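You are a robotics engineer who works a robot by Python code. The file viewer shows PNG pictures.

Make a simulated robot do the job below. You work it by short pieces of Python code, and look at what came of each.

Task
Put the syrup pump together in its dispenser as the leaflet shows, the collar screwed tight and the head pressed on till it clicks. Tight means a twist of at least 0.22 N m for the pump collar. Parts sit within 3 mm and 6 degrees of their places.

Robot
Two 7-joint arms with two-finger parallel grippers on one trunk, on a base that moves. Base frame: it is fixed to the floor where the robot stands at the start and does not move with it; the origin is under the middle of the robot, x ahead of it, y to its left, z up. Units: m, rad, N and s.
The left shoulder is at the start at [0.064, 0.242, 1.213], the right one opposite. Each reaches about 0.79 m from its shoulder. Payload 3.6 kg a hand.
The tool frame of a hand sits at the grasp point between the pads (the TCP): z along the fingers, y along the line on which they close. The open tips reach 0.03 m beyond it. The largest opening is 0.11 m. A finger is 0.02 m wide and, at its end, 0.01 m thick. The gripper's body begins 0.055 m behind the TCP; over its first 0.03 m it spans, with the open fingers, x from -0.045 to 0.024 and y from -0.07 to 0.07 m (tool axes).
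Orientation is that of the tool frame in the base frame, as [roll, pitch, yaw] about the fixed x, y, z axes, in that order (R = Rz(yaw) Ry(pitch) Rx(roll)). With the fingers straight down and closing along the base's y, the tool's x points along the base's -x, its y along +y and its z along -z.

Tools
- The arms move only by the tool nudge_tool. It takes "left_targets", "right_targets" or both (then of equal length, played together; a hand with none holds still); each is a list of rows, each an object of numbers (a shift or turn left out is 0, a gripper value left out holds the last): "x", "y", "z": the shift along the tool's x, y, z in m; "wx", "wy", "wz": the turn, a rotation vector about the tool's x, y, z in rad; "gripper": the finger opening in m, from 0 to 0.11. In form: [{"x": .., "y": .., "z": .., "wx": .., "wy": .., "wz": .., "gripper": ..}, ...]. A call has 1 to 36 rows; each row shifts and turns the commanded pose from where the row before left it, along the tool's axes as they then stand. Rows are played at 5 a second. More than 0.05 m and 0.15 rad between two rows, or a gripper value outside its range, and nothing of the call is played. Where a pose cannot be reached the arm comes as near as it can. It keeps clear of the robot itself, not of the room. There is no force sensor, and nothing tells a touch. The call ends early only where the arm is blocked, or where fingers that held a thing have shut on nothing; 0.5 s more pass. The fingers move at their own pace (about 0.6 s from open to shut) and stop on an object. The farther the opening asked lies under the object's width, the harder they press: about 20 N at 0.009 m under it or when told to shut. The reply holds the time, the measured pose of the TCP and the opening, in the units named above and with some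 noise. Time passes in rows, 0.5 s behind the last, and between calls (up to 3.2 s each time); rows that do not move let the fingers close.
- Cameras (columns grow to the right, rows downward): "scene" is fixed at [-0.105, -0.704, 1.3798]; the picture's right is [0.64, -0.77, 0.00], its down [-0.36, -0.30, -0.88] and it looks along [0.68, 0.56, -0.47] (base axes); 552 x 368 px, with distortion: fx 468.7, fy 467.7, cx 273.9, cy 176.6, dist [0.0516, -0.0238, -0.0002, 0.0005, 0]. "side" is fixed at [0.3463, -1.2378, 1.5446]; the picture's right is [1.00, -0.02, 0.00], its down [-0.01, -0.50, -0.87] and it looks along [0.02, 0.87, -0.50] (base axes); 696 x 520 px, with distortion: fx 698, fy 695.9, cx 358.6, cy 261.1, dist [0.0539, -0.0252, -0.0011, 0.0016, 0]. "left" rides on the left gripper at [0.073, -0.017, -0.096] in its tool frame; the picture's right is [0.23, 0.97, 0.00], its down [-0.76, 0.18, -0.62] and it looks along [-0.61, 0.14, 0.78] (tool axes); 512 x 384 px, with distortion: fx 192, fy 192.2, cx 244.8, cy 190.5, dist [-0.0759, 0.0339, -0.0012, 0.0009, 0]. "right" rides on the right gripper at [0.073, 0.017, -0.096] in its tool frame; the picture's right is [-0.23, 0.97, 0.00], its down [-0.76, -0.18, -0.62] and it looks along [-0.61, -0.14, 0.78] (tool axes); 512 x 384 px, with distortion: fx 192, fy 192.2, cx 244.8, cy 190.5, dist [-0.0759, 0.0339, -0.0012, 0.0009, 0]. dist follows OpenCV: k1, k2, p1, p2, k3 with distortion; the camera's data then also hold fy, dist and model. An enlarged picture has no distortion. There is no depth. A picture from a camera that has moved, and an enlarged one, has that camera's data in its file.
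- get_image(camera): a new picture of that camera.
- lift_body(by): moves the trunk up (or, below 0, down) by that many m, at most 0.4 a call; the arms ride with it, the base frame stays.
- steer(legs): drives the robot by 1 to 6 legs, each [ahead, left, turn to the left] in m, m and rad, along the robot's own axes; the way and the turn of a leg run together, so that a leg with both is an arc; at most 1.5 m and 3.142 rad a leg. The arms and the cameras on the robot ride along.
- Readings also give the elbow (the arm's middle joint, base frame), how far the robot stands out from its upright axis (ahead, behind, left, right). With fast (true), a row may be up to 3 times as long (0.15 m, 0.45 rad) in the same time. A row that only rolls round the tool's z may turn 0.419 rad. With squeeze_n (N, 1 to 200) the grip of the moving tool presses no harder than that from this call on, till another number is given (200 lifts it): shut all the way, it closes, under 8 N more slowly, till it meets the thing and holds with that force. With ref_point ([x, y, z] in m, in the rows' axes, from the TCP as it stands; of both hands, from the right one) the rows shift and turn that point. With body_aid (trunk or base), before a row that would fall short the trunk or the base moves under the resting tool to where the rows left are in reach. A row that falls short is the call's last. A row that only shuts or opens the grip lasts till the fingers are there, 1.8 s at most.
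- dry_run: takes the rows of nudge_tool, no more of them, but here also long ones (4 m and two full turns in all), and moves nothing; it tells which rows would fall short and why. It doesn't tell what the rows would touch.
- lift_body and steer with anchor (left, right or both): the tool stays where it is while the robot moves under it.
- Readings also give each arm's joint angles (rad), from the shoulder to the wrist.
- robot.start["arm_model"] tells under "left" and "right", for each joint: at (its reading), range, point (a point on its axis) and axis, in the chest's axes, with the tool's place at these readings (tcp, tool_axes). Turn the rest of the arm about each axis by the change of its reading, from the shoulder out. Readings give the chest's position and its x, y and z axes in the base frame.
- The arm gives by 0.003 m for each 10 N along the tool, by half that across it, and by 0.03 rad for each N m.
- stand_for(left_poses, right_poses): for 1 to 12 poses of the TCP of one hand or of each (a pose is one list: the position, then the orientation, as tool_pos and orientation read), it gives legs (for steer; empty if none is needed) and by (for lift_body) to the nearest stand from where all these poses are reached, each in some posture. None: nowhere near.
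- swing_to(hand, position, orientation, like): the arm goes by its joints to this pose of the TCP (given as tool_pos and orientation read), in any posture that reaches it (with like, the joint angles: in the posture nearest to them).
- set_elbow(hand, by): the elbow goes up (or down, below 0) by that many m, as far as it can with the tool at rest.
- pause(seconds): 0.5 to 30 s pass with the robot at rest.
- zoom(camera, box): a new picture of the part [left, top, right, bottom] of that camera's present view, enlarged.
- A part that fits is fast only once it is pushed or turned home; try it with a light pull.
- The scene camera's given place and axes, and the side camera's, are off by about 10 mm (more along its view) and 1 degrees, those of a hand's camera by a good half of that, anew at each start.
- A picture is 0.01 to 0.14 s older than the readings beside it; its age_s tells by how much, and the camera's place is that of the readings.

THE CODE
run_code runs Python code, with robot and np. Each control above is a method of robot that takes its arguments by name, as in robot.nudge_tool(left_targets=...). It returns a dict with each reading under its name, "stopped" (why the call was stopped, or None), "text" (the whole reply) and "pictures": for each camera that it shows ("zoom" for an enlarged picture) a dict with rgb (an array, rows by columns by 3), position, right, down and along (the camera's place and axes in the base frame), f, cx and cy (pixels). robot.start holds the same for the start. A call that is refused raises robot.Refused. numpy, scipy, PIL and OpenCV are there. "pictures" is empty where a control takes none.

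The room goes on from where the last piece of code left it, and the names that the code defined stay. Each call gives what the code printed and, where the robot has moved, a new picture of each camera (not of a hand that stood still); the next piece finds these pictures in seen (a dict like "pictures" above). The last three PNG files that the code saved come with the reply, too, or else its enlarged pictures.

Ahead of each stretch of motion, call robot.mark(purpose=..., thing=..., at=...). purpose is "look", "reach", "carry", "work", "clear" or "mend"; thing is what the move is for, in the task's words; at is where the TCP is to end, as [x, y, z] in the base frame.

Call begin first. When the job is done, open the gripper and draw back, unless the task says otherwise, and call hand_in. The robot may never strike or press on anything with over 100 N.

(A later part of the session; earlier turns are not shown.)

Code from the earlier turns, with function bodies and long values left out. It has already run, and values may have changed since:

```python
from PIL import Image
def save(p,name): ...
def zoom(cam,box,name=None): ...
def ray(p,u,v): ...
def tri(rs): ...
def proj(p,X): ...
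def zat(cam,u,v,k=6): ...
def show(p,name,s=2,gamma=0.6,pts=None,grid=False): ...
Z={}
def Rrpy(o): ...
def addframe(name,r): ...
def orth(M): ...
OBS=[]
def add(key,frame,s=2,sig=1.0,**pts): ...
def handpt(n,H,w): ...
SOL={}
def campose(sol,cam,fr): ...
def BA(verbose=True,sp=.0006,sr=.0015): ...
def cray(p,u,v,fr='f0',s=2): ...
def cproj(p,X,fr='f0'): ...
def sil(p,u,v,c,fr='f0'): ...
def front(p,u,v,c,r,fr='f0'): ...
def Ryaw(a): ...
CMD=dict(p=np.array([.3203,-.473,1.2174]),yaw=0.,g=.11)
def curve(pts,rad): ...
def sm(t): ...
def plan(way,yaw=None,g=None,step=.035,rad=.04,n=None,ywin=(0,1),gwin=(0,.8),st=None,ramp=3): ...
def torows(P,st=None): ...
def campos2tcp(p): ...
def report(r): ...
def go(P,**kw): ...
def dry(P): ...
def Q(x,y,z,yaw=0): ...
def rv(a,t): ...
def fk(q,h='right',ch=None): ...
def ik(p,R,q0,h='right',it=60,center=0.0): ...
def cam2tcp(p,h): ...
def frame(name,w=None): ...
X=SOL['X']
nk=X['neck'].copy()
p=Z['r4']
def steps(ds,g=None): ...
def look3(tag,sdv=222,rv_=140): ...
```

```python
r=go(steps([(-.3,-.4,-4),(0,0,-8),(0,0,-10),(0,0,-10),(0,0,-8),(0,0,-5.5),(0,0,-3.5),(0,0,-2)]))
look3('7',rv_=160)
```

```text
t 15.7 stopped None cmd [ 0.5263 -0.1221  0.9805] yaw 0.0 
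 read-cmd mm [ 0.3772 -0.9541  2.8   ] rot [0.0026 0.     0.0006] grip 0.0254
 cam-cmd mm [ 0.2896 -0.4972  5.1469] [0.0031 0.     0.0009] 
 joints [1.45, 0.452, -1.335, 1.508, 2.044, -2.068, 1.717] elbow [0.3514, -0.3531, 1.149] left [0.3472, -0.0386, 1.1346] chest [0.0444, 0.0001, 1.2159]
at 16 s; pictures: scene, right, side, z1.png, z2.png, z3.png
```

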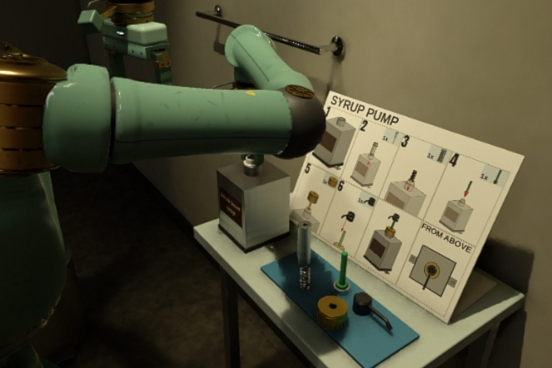

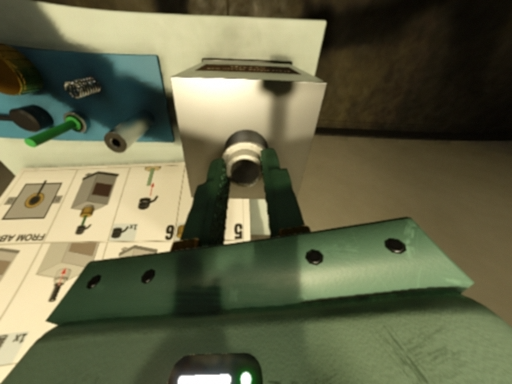

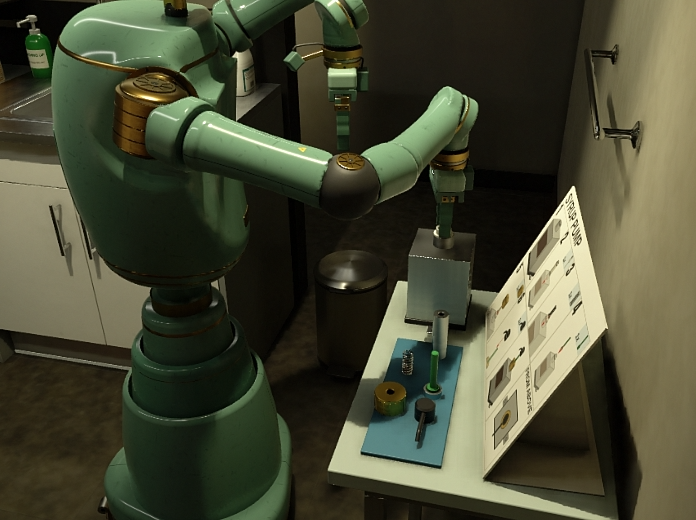

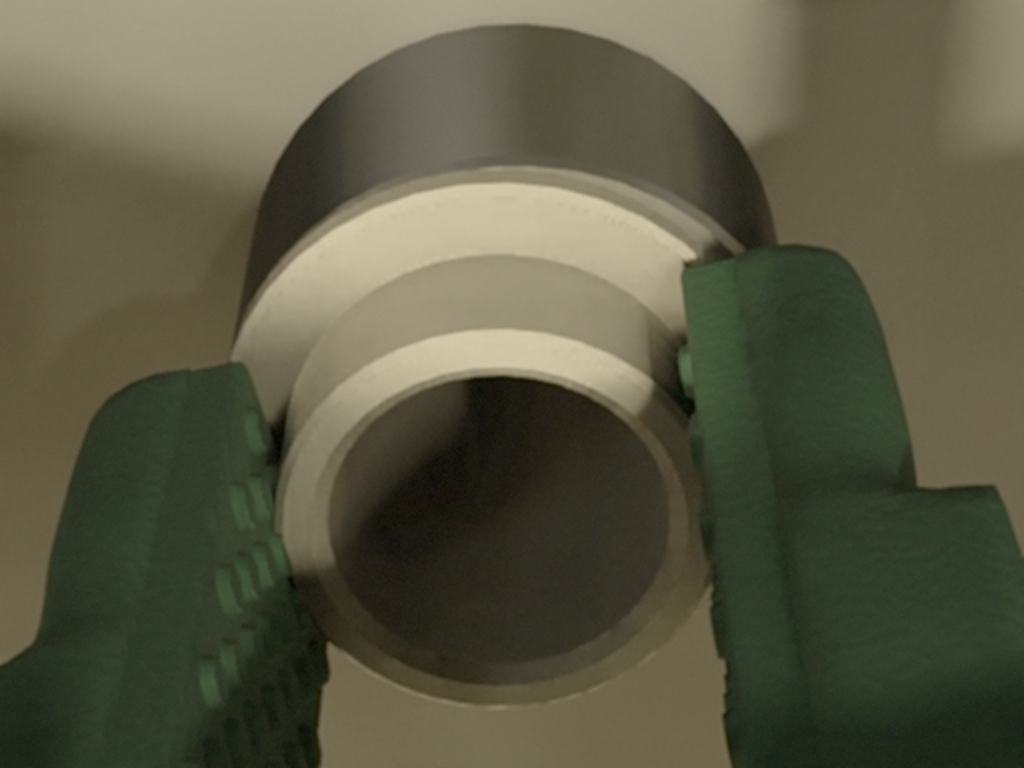

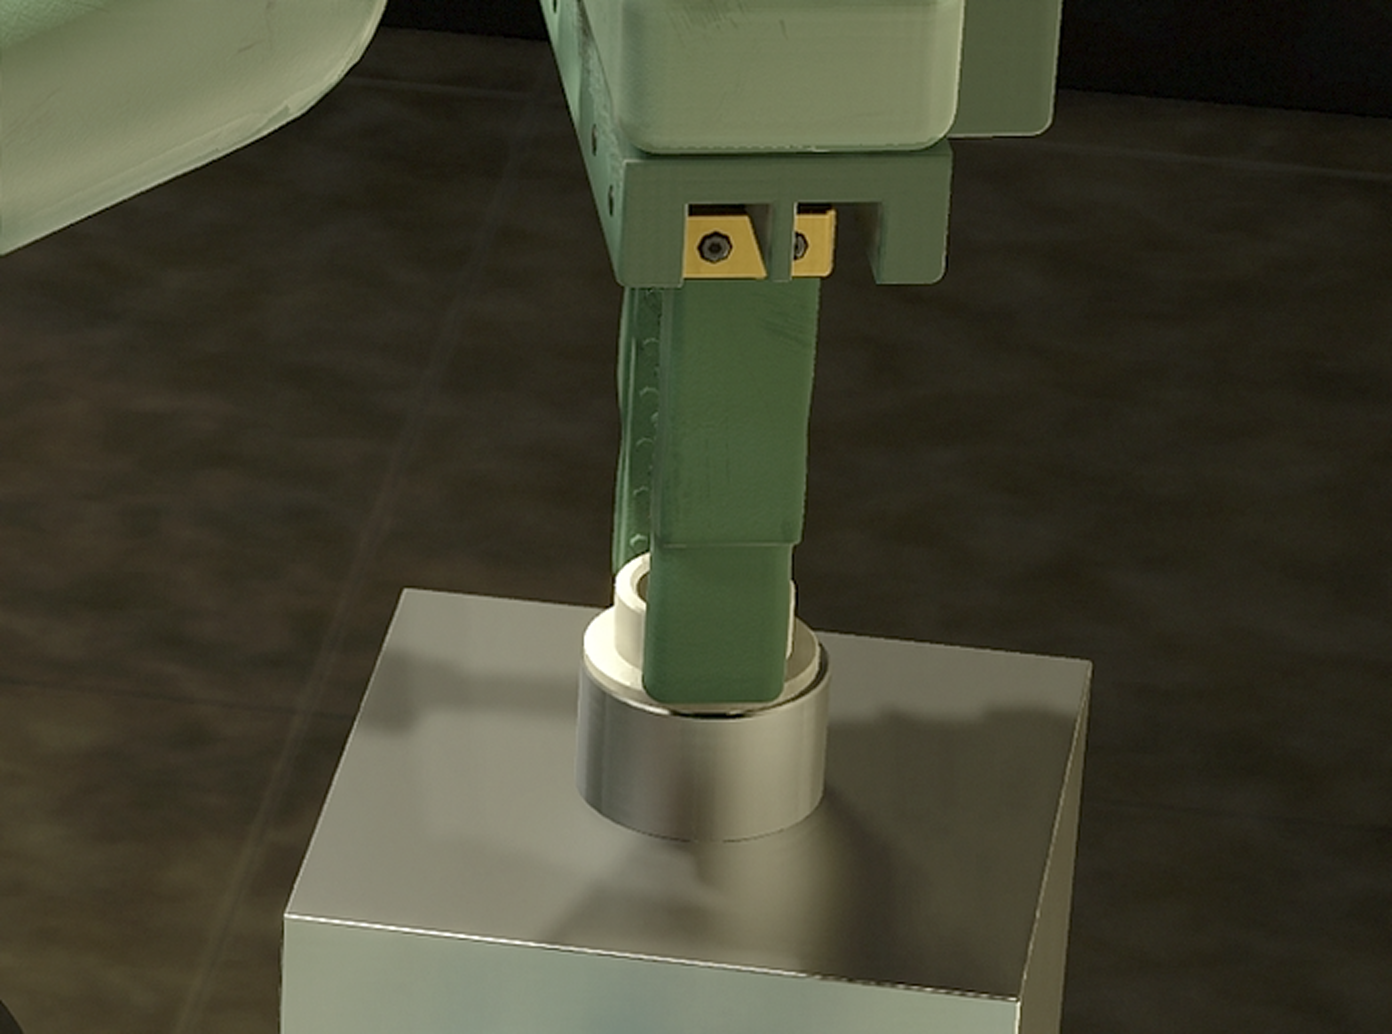

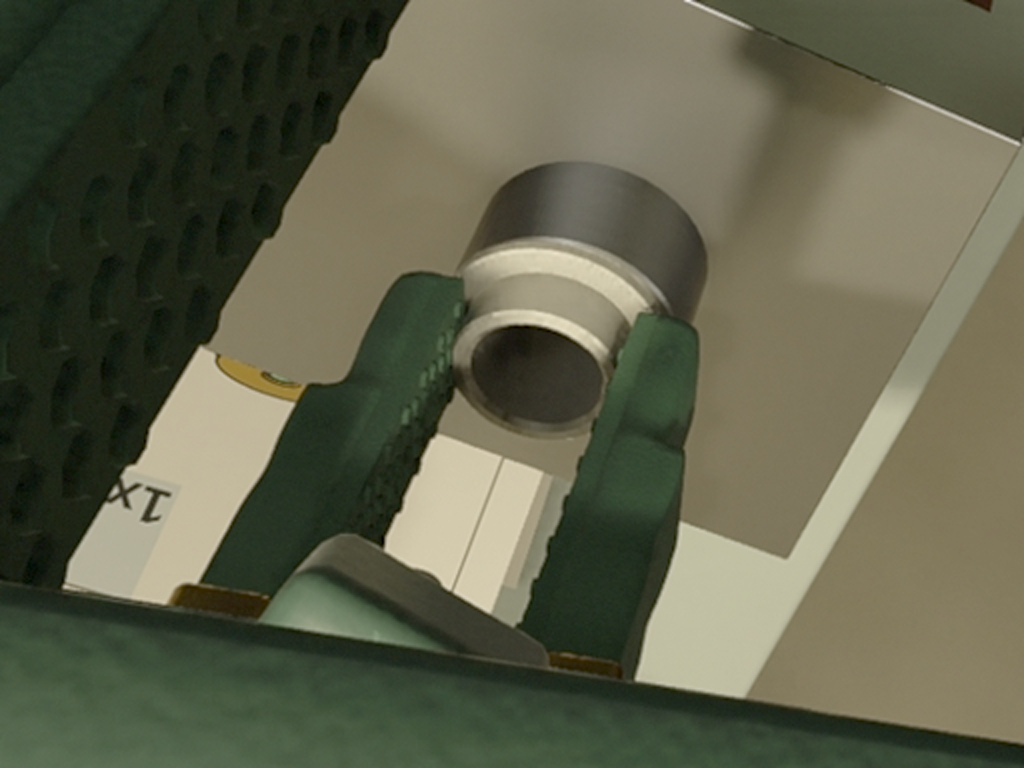

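```python
sp=X['spring'];print(sp)
p0=CMD['p'].copy();tg=np.array([sp[0]-.0005,sp[1]+.0003,sp[2]+.0215])
robot.mark(purpose='clear',thing='pump barrel',at=(p0+[0,0,.002]).tolist())
r=go([dict(p=p0+[0,0,.0015],yaw=0.,g=.04)])
robot.mark(purpose='reach',thing='spring',at=tg.tolist())
P=plan([[p0[0],p0[1],1.025],[.5,-.19,1.015],[tg[0],tg[1],.95],tg],rad=[.028,.04,.06],step=.036)
print(len(P),dry(P))
r=go(P)
frame('f8')
Z['r8']=zat('right',248,160,4); show(Z['r8'],'z1.png')
Z['sd8']=zat('side',410,350,6); show(Z['sd8'],'z2.png')
Z['l8']=zat('left',100,110,6); show(Z['l8'],'z3.png')
```

```text
[ 0.4487 -0.3185  0.8292]
t 16.3 stopped None cmd [ 0.5263 -0.1221  0.982 ] yaw 0.0 
 read-cmd mm [-0.9228  0.2459  0.5   ] rot [0.0026 0.     0.0006] grip 0.0401
 cam-cmd mm [-1.1677 -0.6752  0.7344] [ 0.004  -0.0014  0.0013] 
 joints [1.447, 0.45, -1.335, 1.506, 2.04, -2.065, 1.716] elbow [0.351, -0.3538, 1.1462] left [0.3472, -0.0388, 1.1346] chest [0.0444, -0.0, 1.2158]
13 every row is in reach
t 19.3 stopped None cmd [ 0.4482 -0.3182  0.8507] yaw 0.0 
 read-cmd mm [-0.649  -1.1972 -2.0316] rot [0.0026 0.002  0.0006] grip 0.0401
 cam-cmd mm [ 1.0639 -2.4885 -0.9691] [0.0034 0.0011 0.0011] 
 joints [1.018, 0.997, -1.23, 1.759, 1.688, -1.677, 1.243] elbow [0.2227, -0.4904, 1.0996] left [0.3471, -0.0388, 1.1347] chest [0.0444, -0.0001, 1.2154]
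at 19 s; pictures: scene, right, side, z1.png, z2.png, z3.png
```

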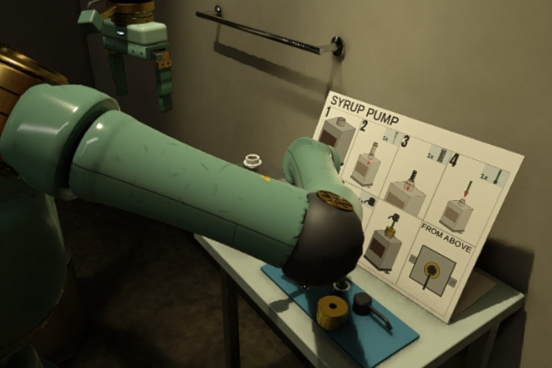

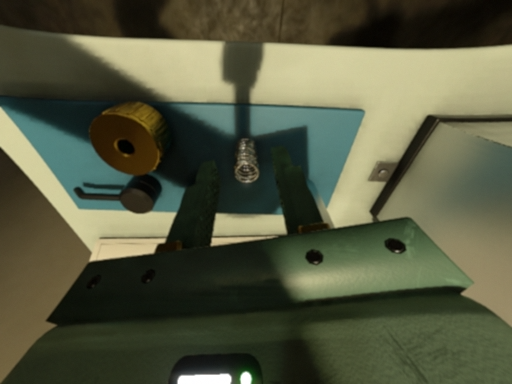

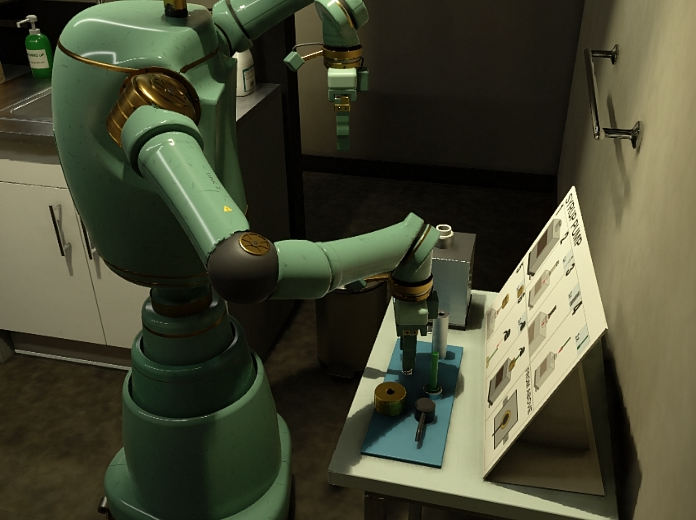

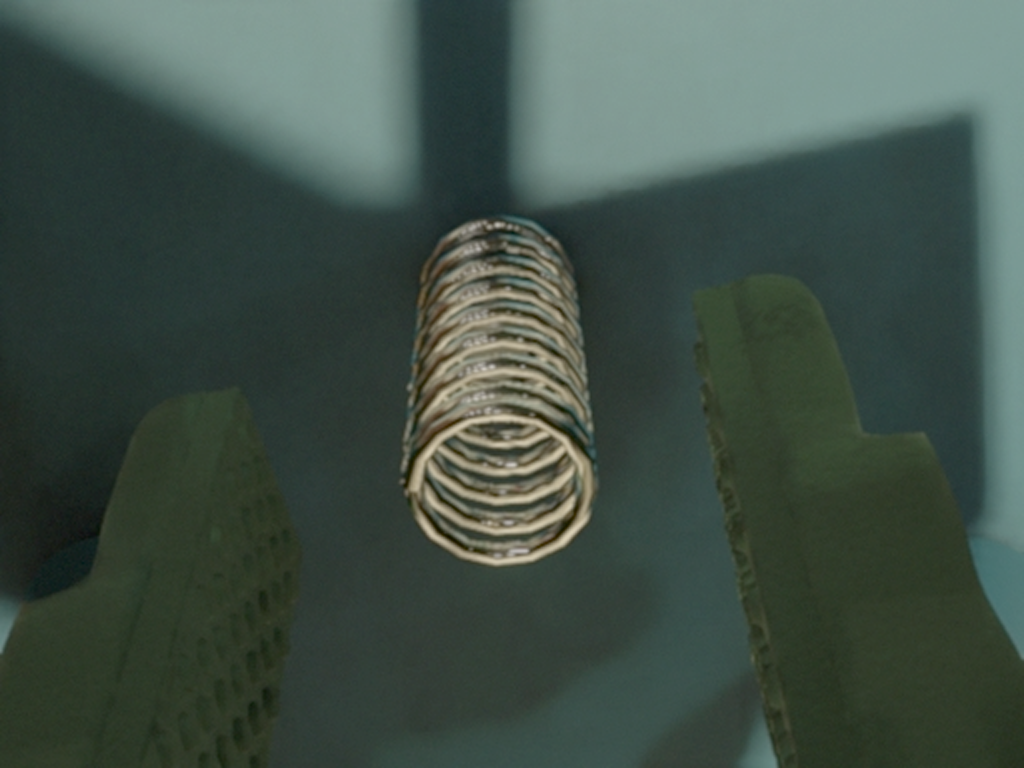

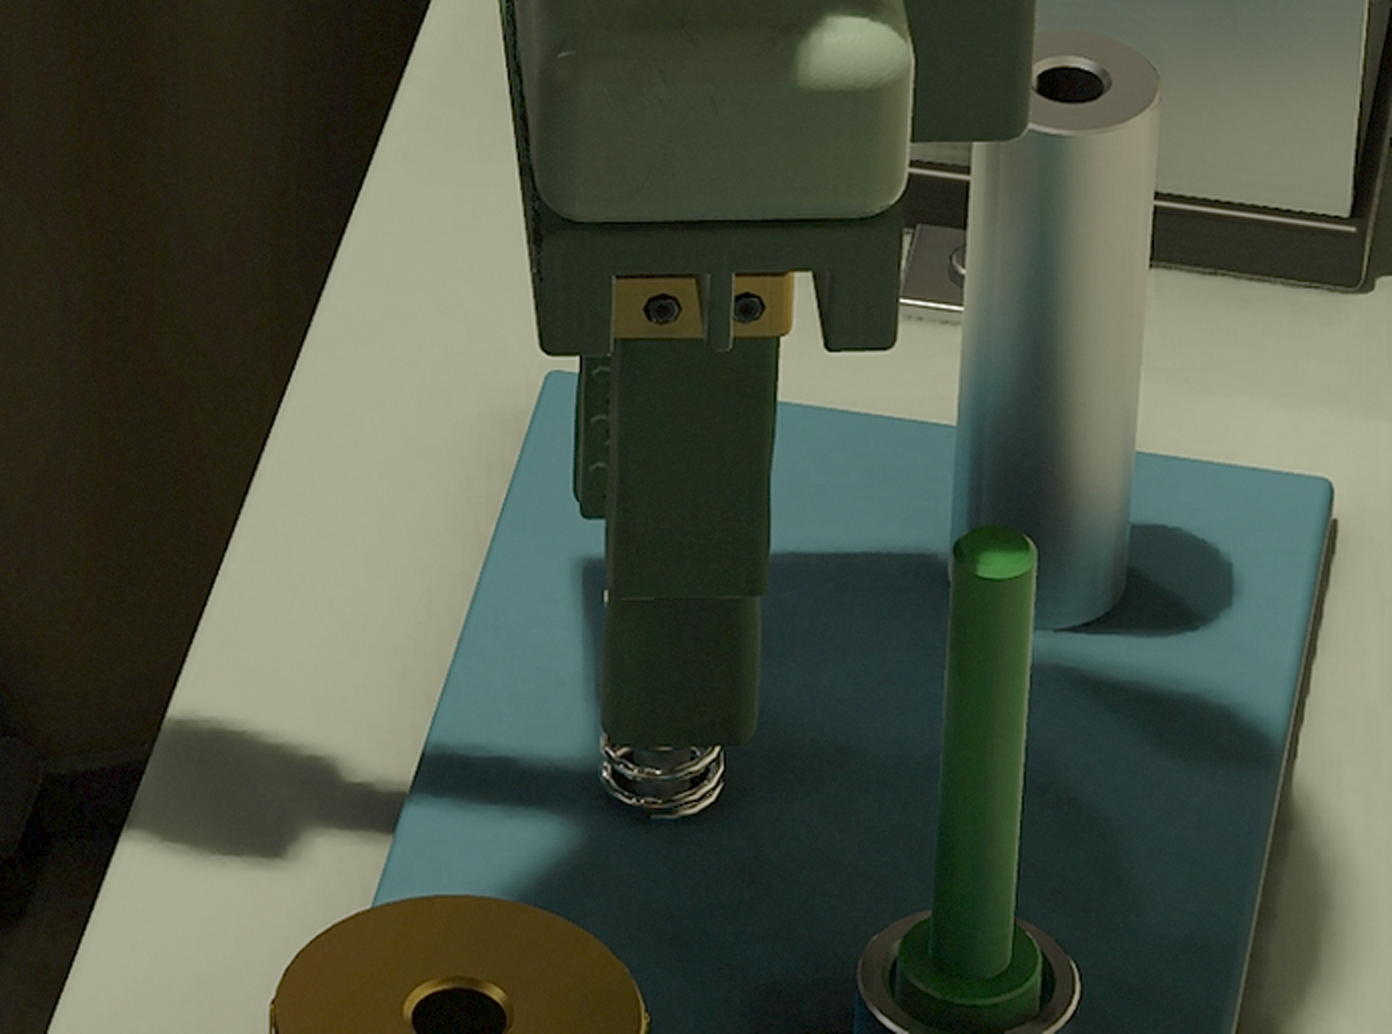

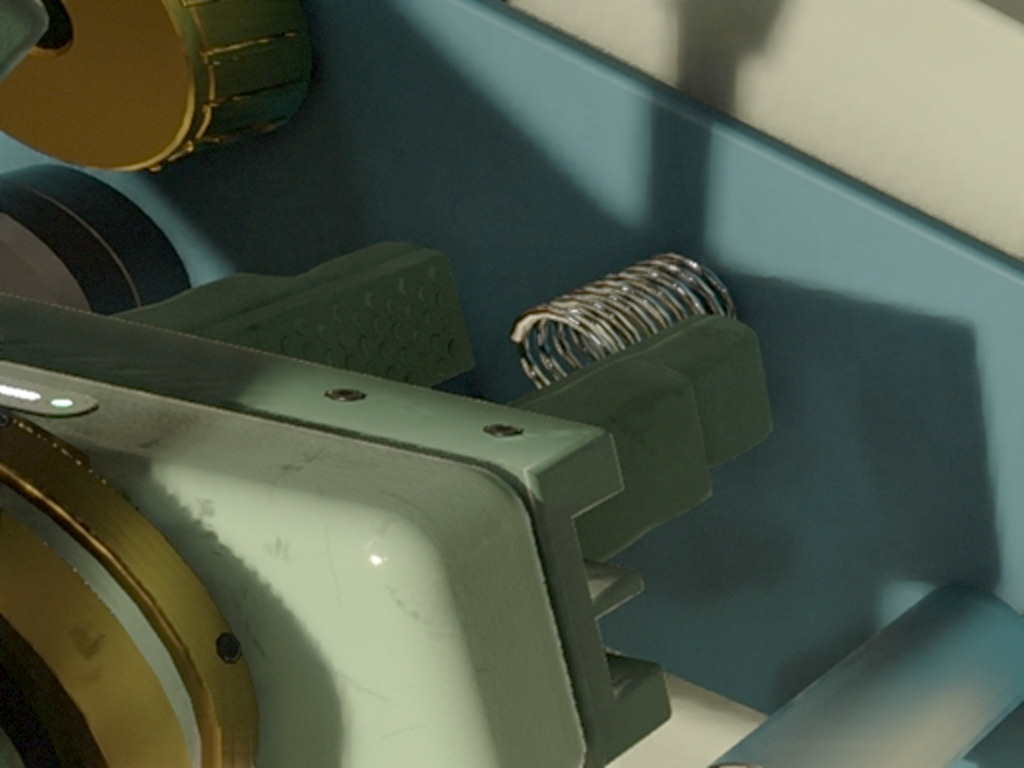

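```python
add('r8','f8',spring=(500,490,3))
add('sd8','f8',R_c1=(662,308),R_c2=(747,307,2),M2=(1335,479,3))
add('l8','f8',R_s1=(503,430,2),R_s2=(345,395,2),R_ppm=(445,255,3),R_pmm=(475,367,3))
add('sd7','f7',R_c1=(715,247),R_s4=(611,200,2),R_s3=(595,139,2))
add('r7','f7',seat=(499,528,2));add('l7','f7',seat=(537,376,2),R_ppm=(463,280,3),R_ppp=(639,314,3))
OBS[:]=[o for o in OBS if not(o['key']=='sd_leaf' and o['n']=='F4')]
BA(False,sp=.0009,sr=.001);X=SOL['X']
for n in('neck','seat','spring','plunger','collar','head'):print(n,X[n])
print('f7',SOL['hand'][('f7','right')][0])
t,R=SOL['hand'][('f8','right')];e=R.T@(X['spring']-t);print('tcp-cmd',t-CMD['p'],'spring in tool',e)
assert abs(e[0])<.003 and abs(e[1])<.003
p=CMD['p']+[-e[0],e[1],.021-e[2]]
r=go([dict(p=p,yaw=0.,g=.03),dict(p=p,yaw=0.,g=0.)],squeeze_n=7)
frame('f9')
Z['r9']=zat('right',248,160,6); show(Z['r9'],'z1.png')
Z['sd9']=zat('side',410,350,6); show(Z['sd9'],'z2.png',s=1)
```

```text
rms 0.4448369610383321
  out sc_mat M2 [-3.7857 -3.0159]
neck [ 0.5279 -0.1216  0.9494]
seat [ 0.5263 -0.1227  0.964 ]
spring [ 0.4495 -0.3188  0.8294]
plunger [ 0.4859 -0.3752  0.8721]
collar [ 0.4151 -0.4012  0.8174]
head [ 0.4671 -0.4279  0.8155]
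f7 [ 0.5264 -0.1231  0.9848]
tcp-cmd [ 0.0006 -0.002  -0.0006] spring in tool [-0.0006  0.0013  0.0207]
t 21.5 stopped None cmd [ 0.4489 -0.3169  0.851 ] yaw 0.0 
 read-cmd mm [-0.771   0.5921 -1.036 ] rot [ 0.0006  0.001  -0.0006] grip 0.0169
 cam-cmd mm [-0.4598 -1.8522  0.7328] [-0.     -0.0023 -0.0006] 
 joints [1.021, 0.993, -1.234, 1.763, 1.688, -1.684, 1.253] elbow [0.2205, -0.4845, 1.1016] left [0.3471, -0.0388, 1.1347] chest [0.0444, -0.0001, 1.2154]
at 21 s; pictures: scene, right, side, z1.png, z2.png
```

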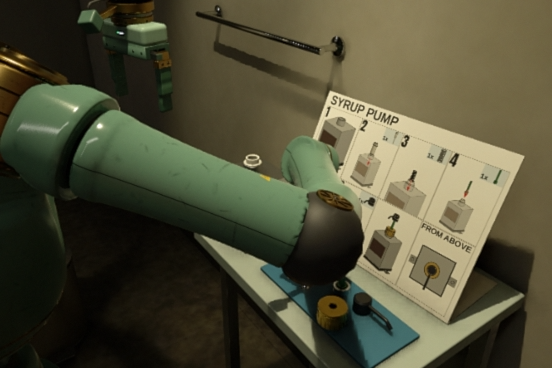

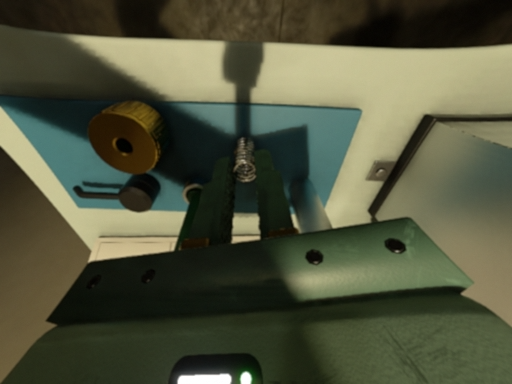

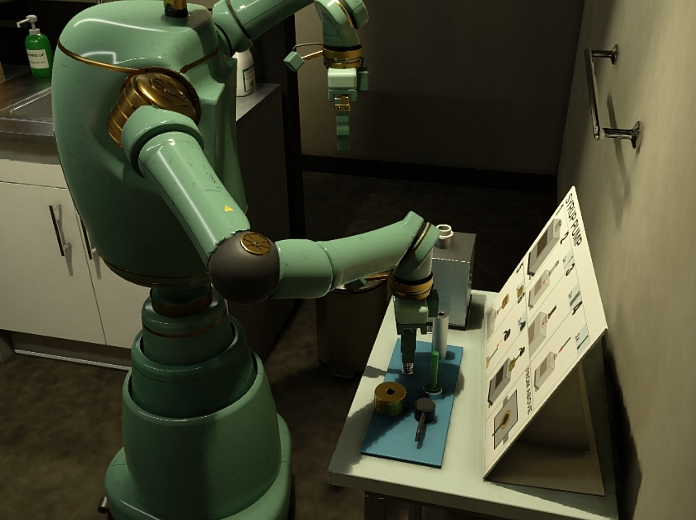

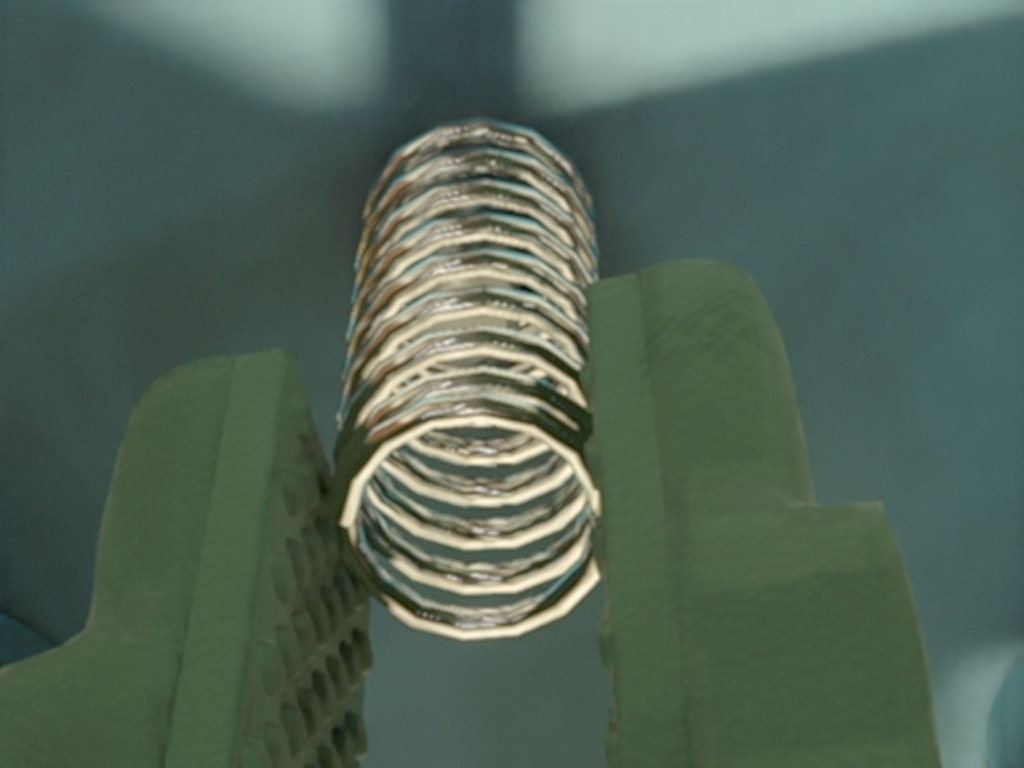

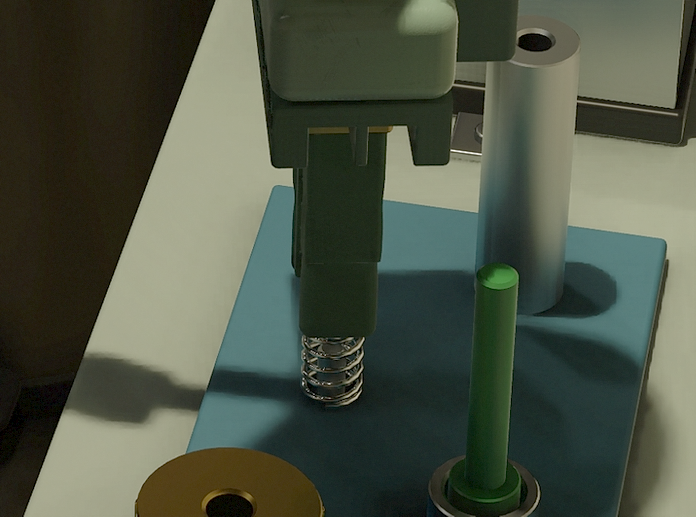

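```python
Z['sc9n']=zat('scene',252,160,6); show(Z['sc9n'],'z1.png',gamma=.8)
Z['sd9n']=zat('side',443,222,6); show(Z['sd9n'],'z2.png',gamma=.8)
Z['l9n']=zat('left',180,196,6); show(Z['l9n'],'z3.png')
```

```text
at 21 s; pictures: z1.png, z2.png, z3.png
```

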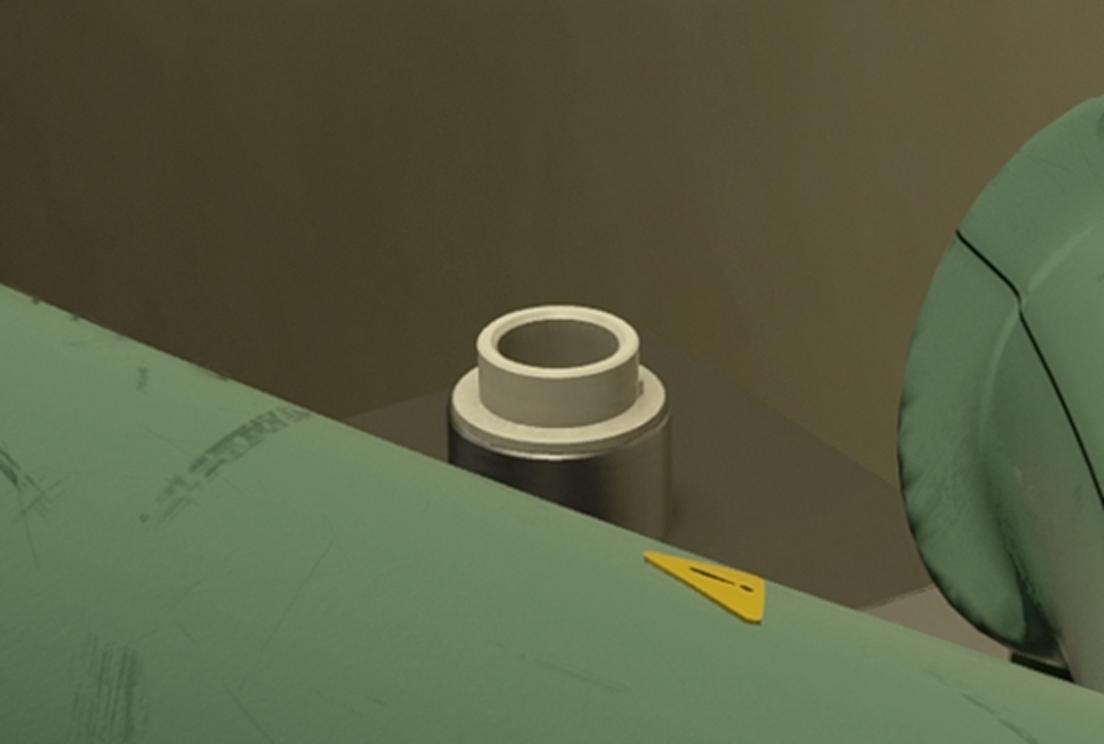

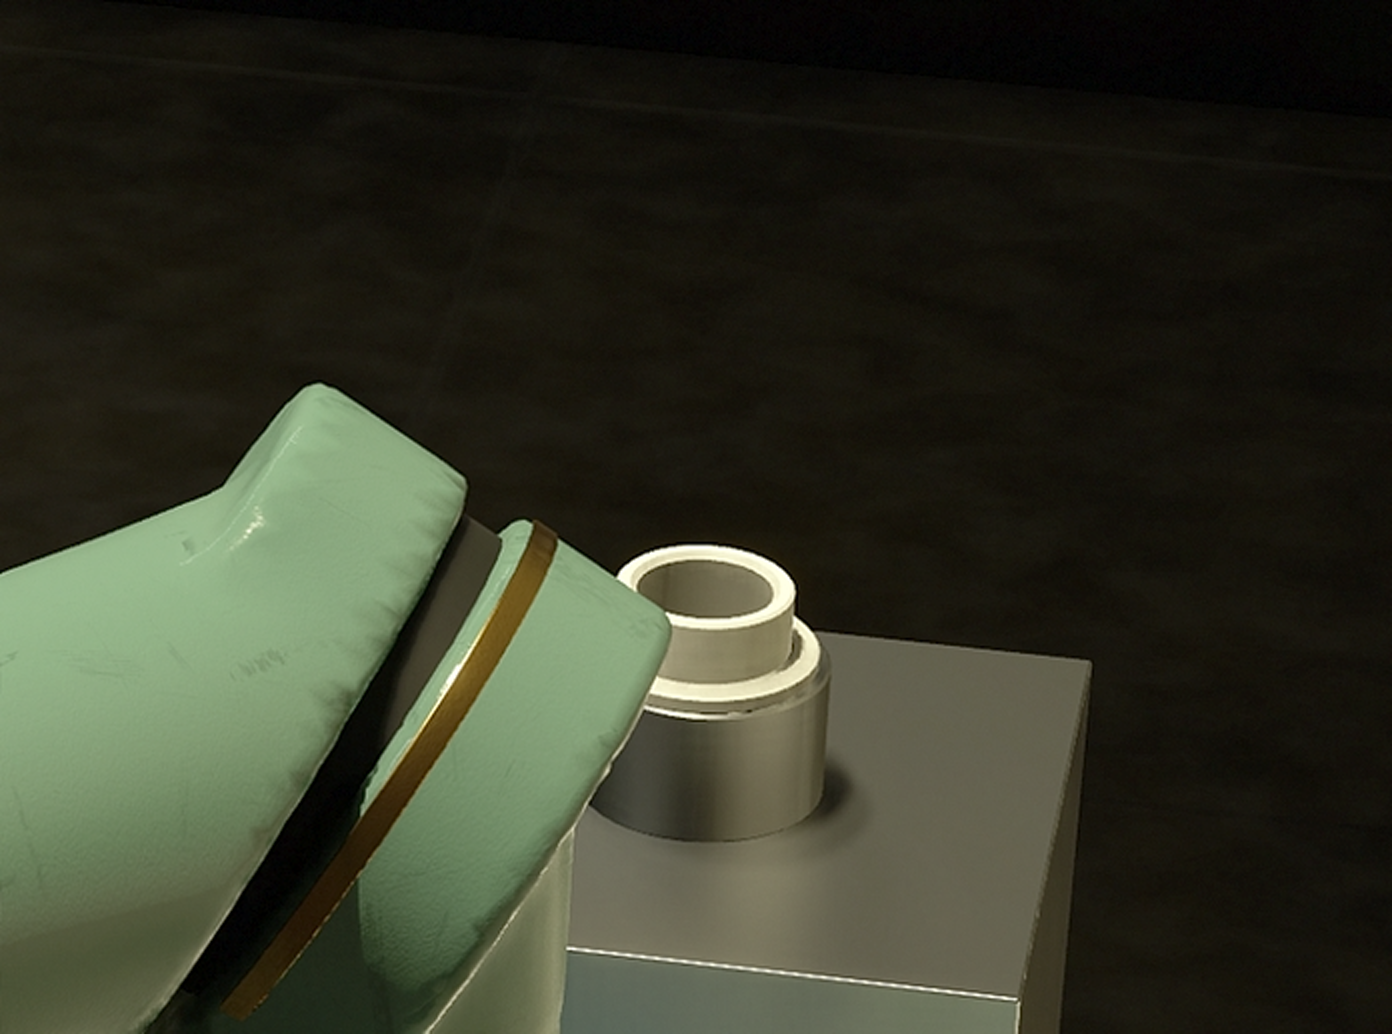

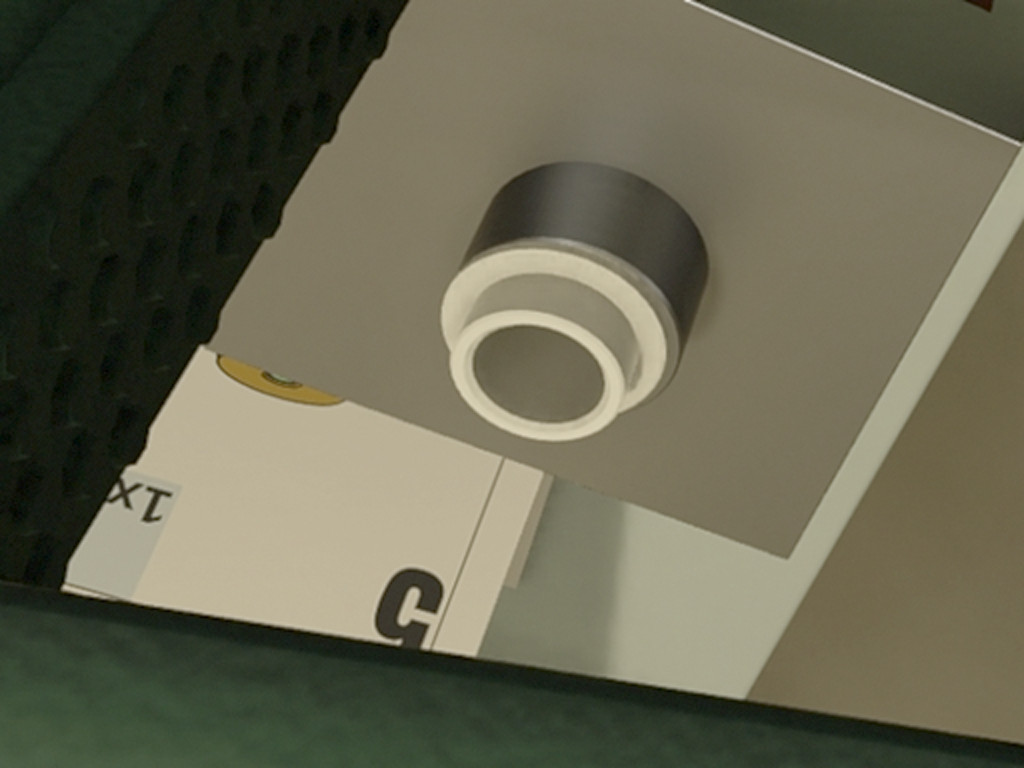

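```python
add('sc9n','f9',seat=(558,342));add('sd9n','f9',seat=(704,587),C=(1020,998),D=(1093,660));add('l9n','f9',seat=(538,375),D=(790,558))
BA(False,sp=.0009,sr=.001);X=SOL['X'];seat=X['seat'].copy();nk=X['neck'].copy();print(seat,nk)
p0=CMD['p'].copy();tg=np.array([seat[0]-.0008,seat[1]+.0002,seat[2]+.0675])
P=plan([[p0[0],p0[1],.99],[tg[0]-.03,tg[1]-.075,1.055],[tg[0],tg[1],1.057],tg],rad=[.08,.04,.022],step=.034,ramp=4)
print(len(P),dry(P))
robot.mark(purpose='carry',thing='spring',at=[float(seat[0]),float(seat[1]),float(seat[2]+.032)])
r=go(P)
look3('10',rv_=145)
```

```text
rms 0.4415324054037485
  out sc_mat M2 [-3.7751 -3.018 ]
[ 0.5268 -0.1229  0.963 ] [ 0.5279 -0.1216  0.9494]
16 every row is in reach
t 25.0 stopped None cmd [ 0.526  -0.1227  1.0305] yaw 0.0 
 read-cmd mm [ 0.3773  0.2579 -0.3431] rot [0.0006 0.002  0.0016] grip 0.0169
 cam-cmd mm [ 0.2709 -0.8479  0.253 ] [ 0.0002  0.     -0.0003] 
 joints [1.562, 0.456, -1.349, 1.515, 2.183, -2.142, 1.777] elbow [0.3529, -0.3524, 1.1804] left [0.3472, -0.0387, 1.1346] chest [0.0445, -0.0, 1.2156]
at 25 s; pictures: scene, right, side, z1.png, z2.png, z3.png
```

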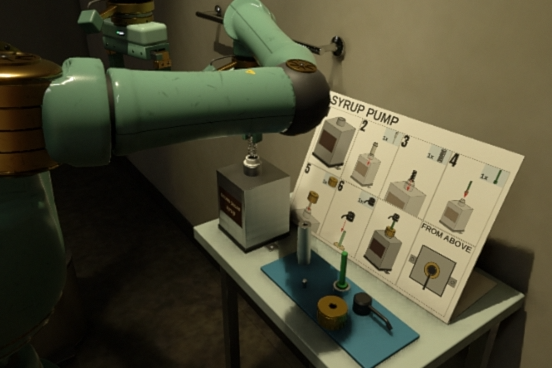

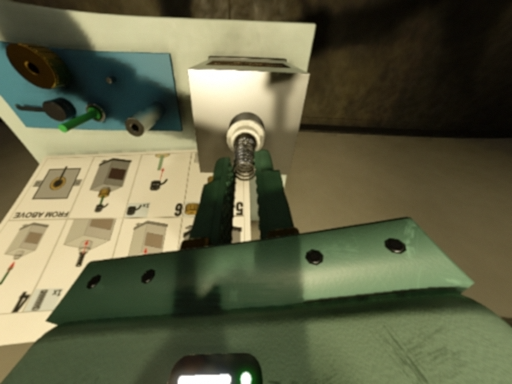

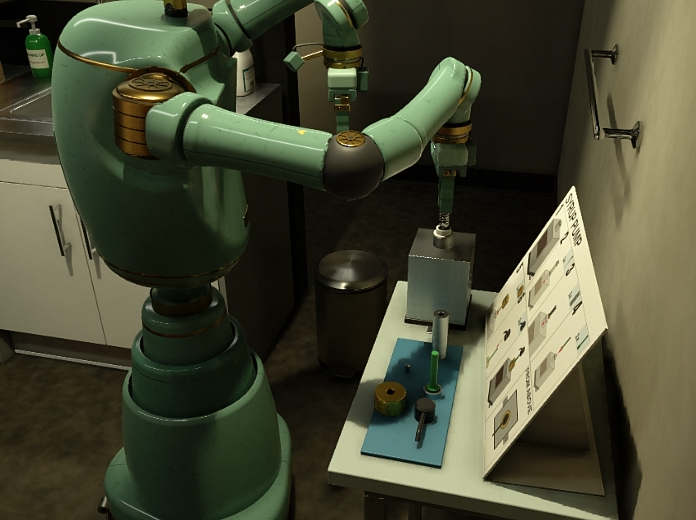

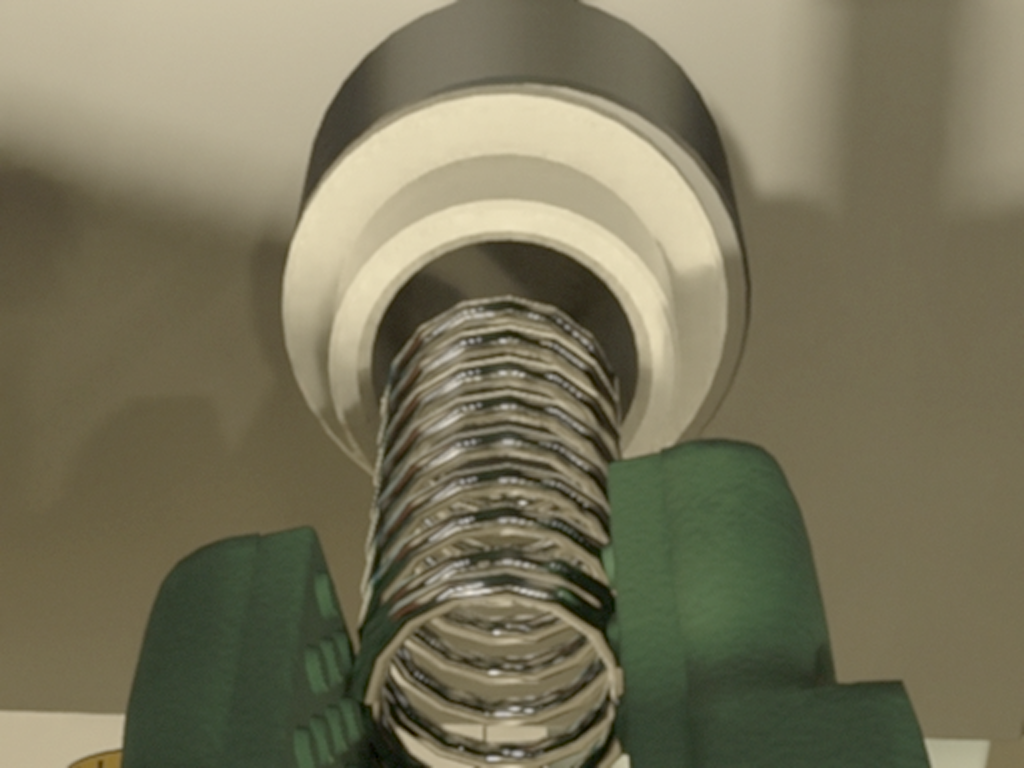

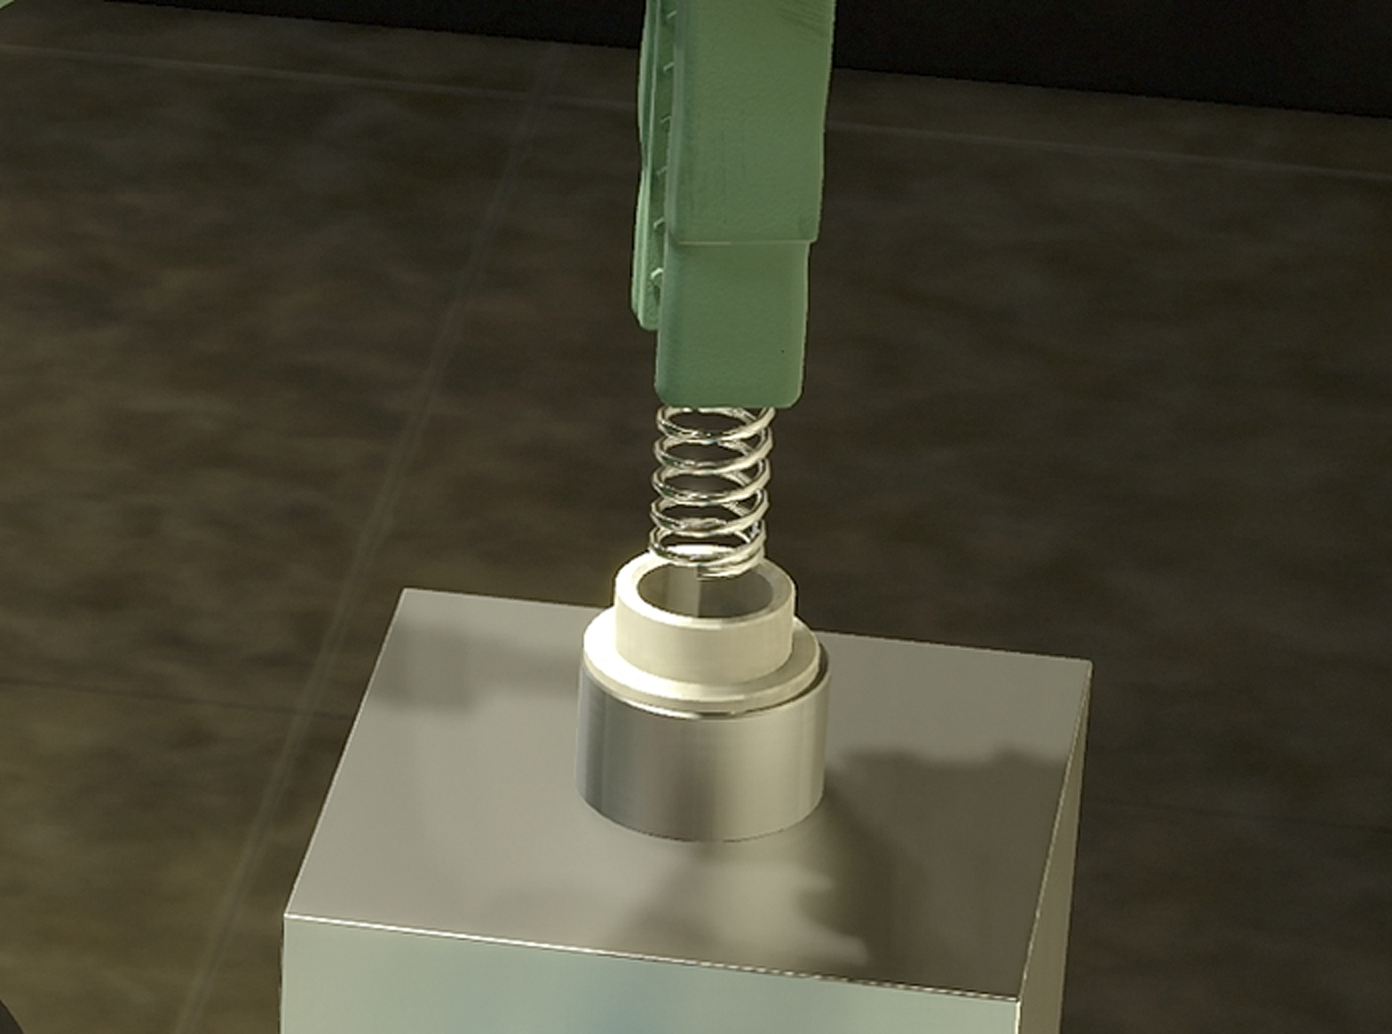

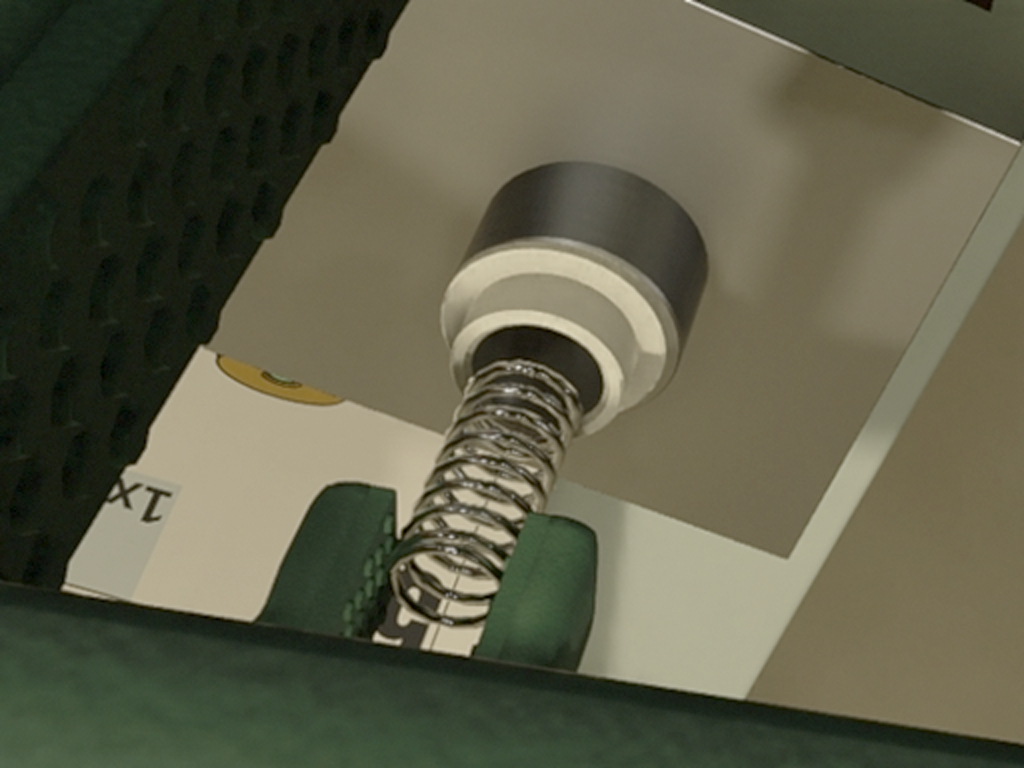

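```python
r=go(steps([(0,0,-2.5),(0,0,-3.5),(0,0,-4),(0,0,-6),(0,0,-7),(0,0,-6.5),(0,0,-4.5),(0,0,-2.3)]))
look3('11',rv_=160)
im=np.hstack([show(Z['r11'],None,s=1),show(Z['sd11'],None,s=1)[80:464,200:520],show(Z['l11'],None,s=1)]);Image.fromarray(im).save('z0.png')
import os
for n in('z1','z2','z3'): os.remove(n+'.png')
```

```text
t 26.9 stopped None cmd [ 0.526  -0.1227  0.9942] yaw 0.0 
 read-cmd mm [0.8773 0.2579 1.4569] rot [0.0006 0.001  0.0016] grip 0.0169
 cam-cmd mm [1.1217 0.4285 1.1367] [ 0.0012 -0.0014  0.0007] 
 joints [1.484, 0.452, -1.347, 1.51, 2.077, -2.079, 1.731] elbow [0.349, -0.3515, 1.1569] left [0.3472, -0.0387, 1.1346] chest [0.0444, -0.0, 1.2156]
at 27 s; pictures: scene, right, side, z0.png
```

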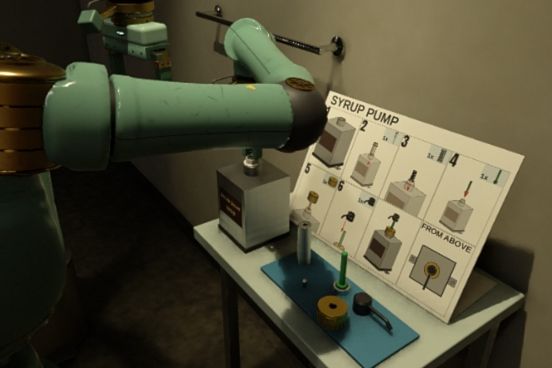

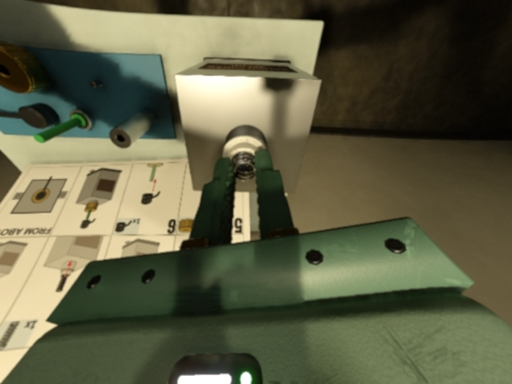

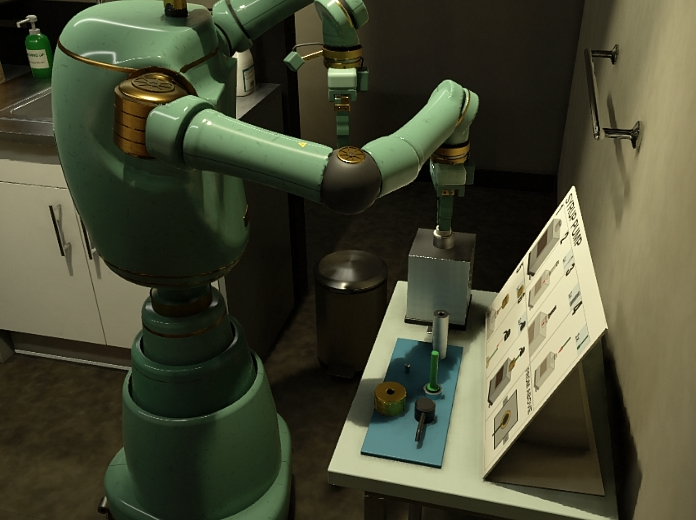

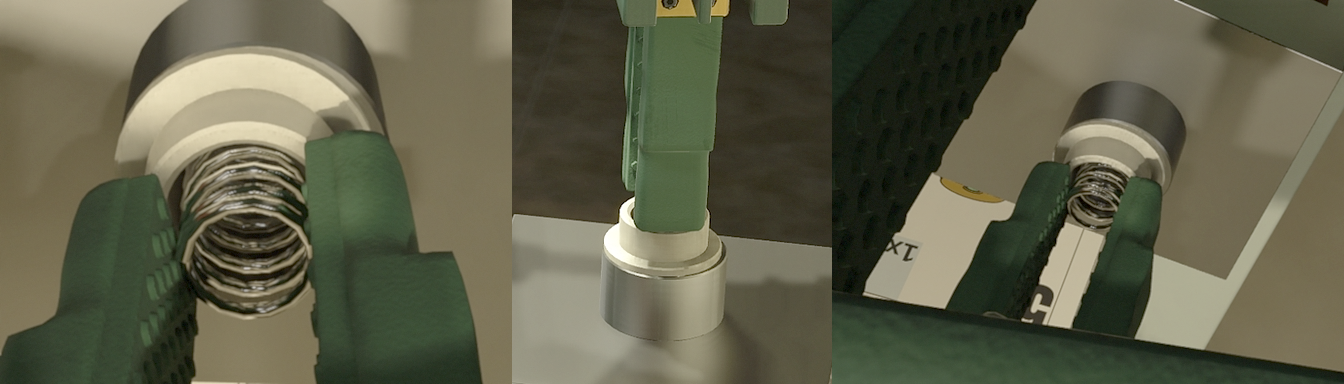

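```python
robot.mark(purpose='clear',thing='spring',at=CMD['p'].tolist())
r=go([dict(p=CMD['p'],yaw=0.,g=.032)])
frame('f12');Z['r12']=zat('right',246,160,6); show(Z['r12'],'z1.png',gamma=.45)
```

```text
t 27.5 stopped None cmd [ 0.526  -0.1227  0.9942] yaw 0.0 
 read-cmd mm [-0.3227 -0.0421  0.9569] rot [0.0006 0.002  0.0016] grip 0.0315
 cam-cmd mm [-0.0792 -0.8142  2.209 ] [-0.0002  0.0007  0.0006] 
 joints [1.485, 0.454, -1.347, 1.511, 2.08, -2.08, 1.731] elbow [0.352, -0.3547, 1.1578] left [0.3472, -0.0387, 1.1346] chest [0.0444, -0.0, 1.2156]
at 28 s; pictures: scene, right, side, z1.png
```

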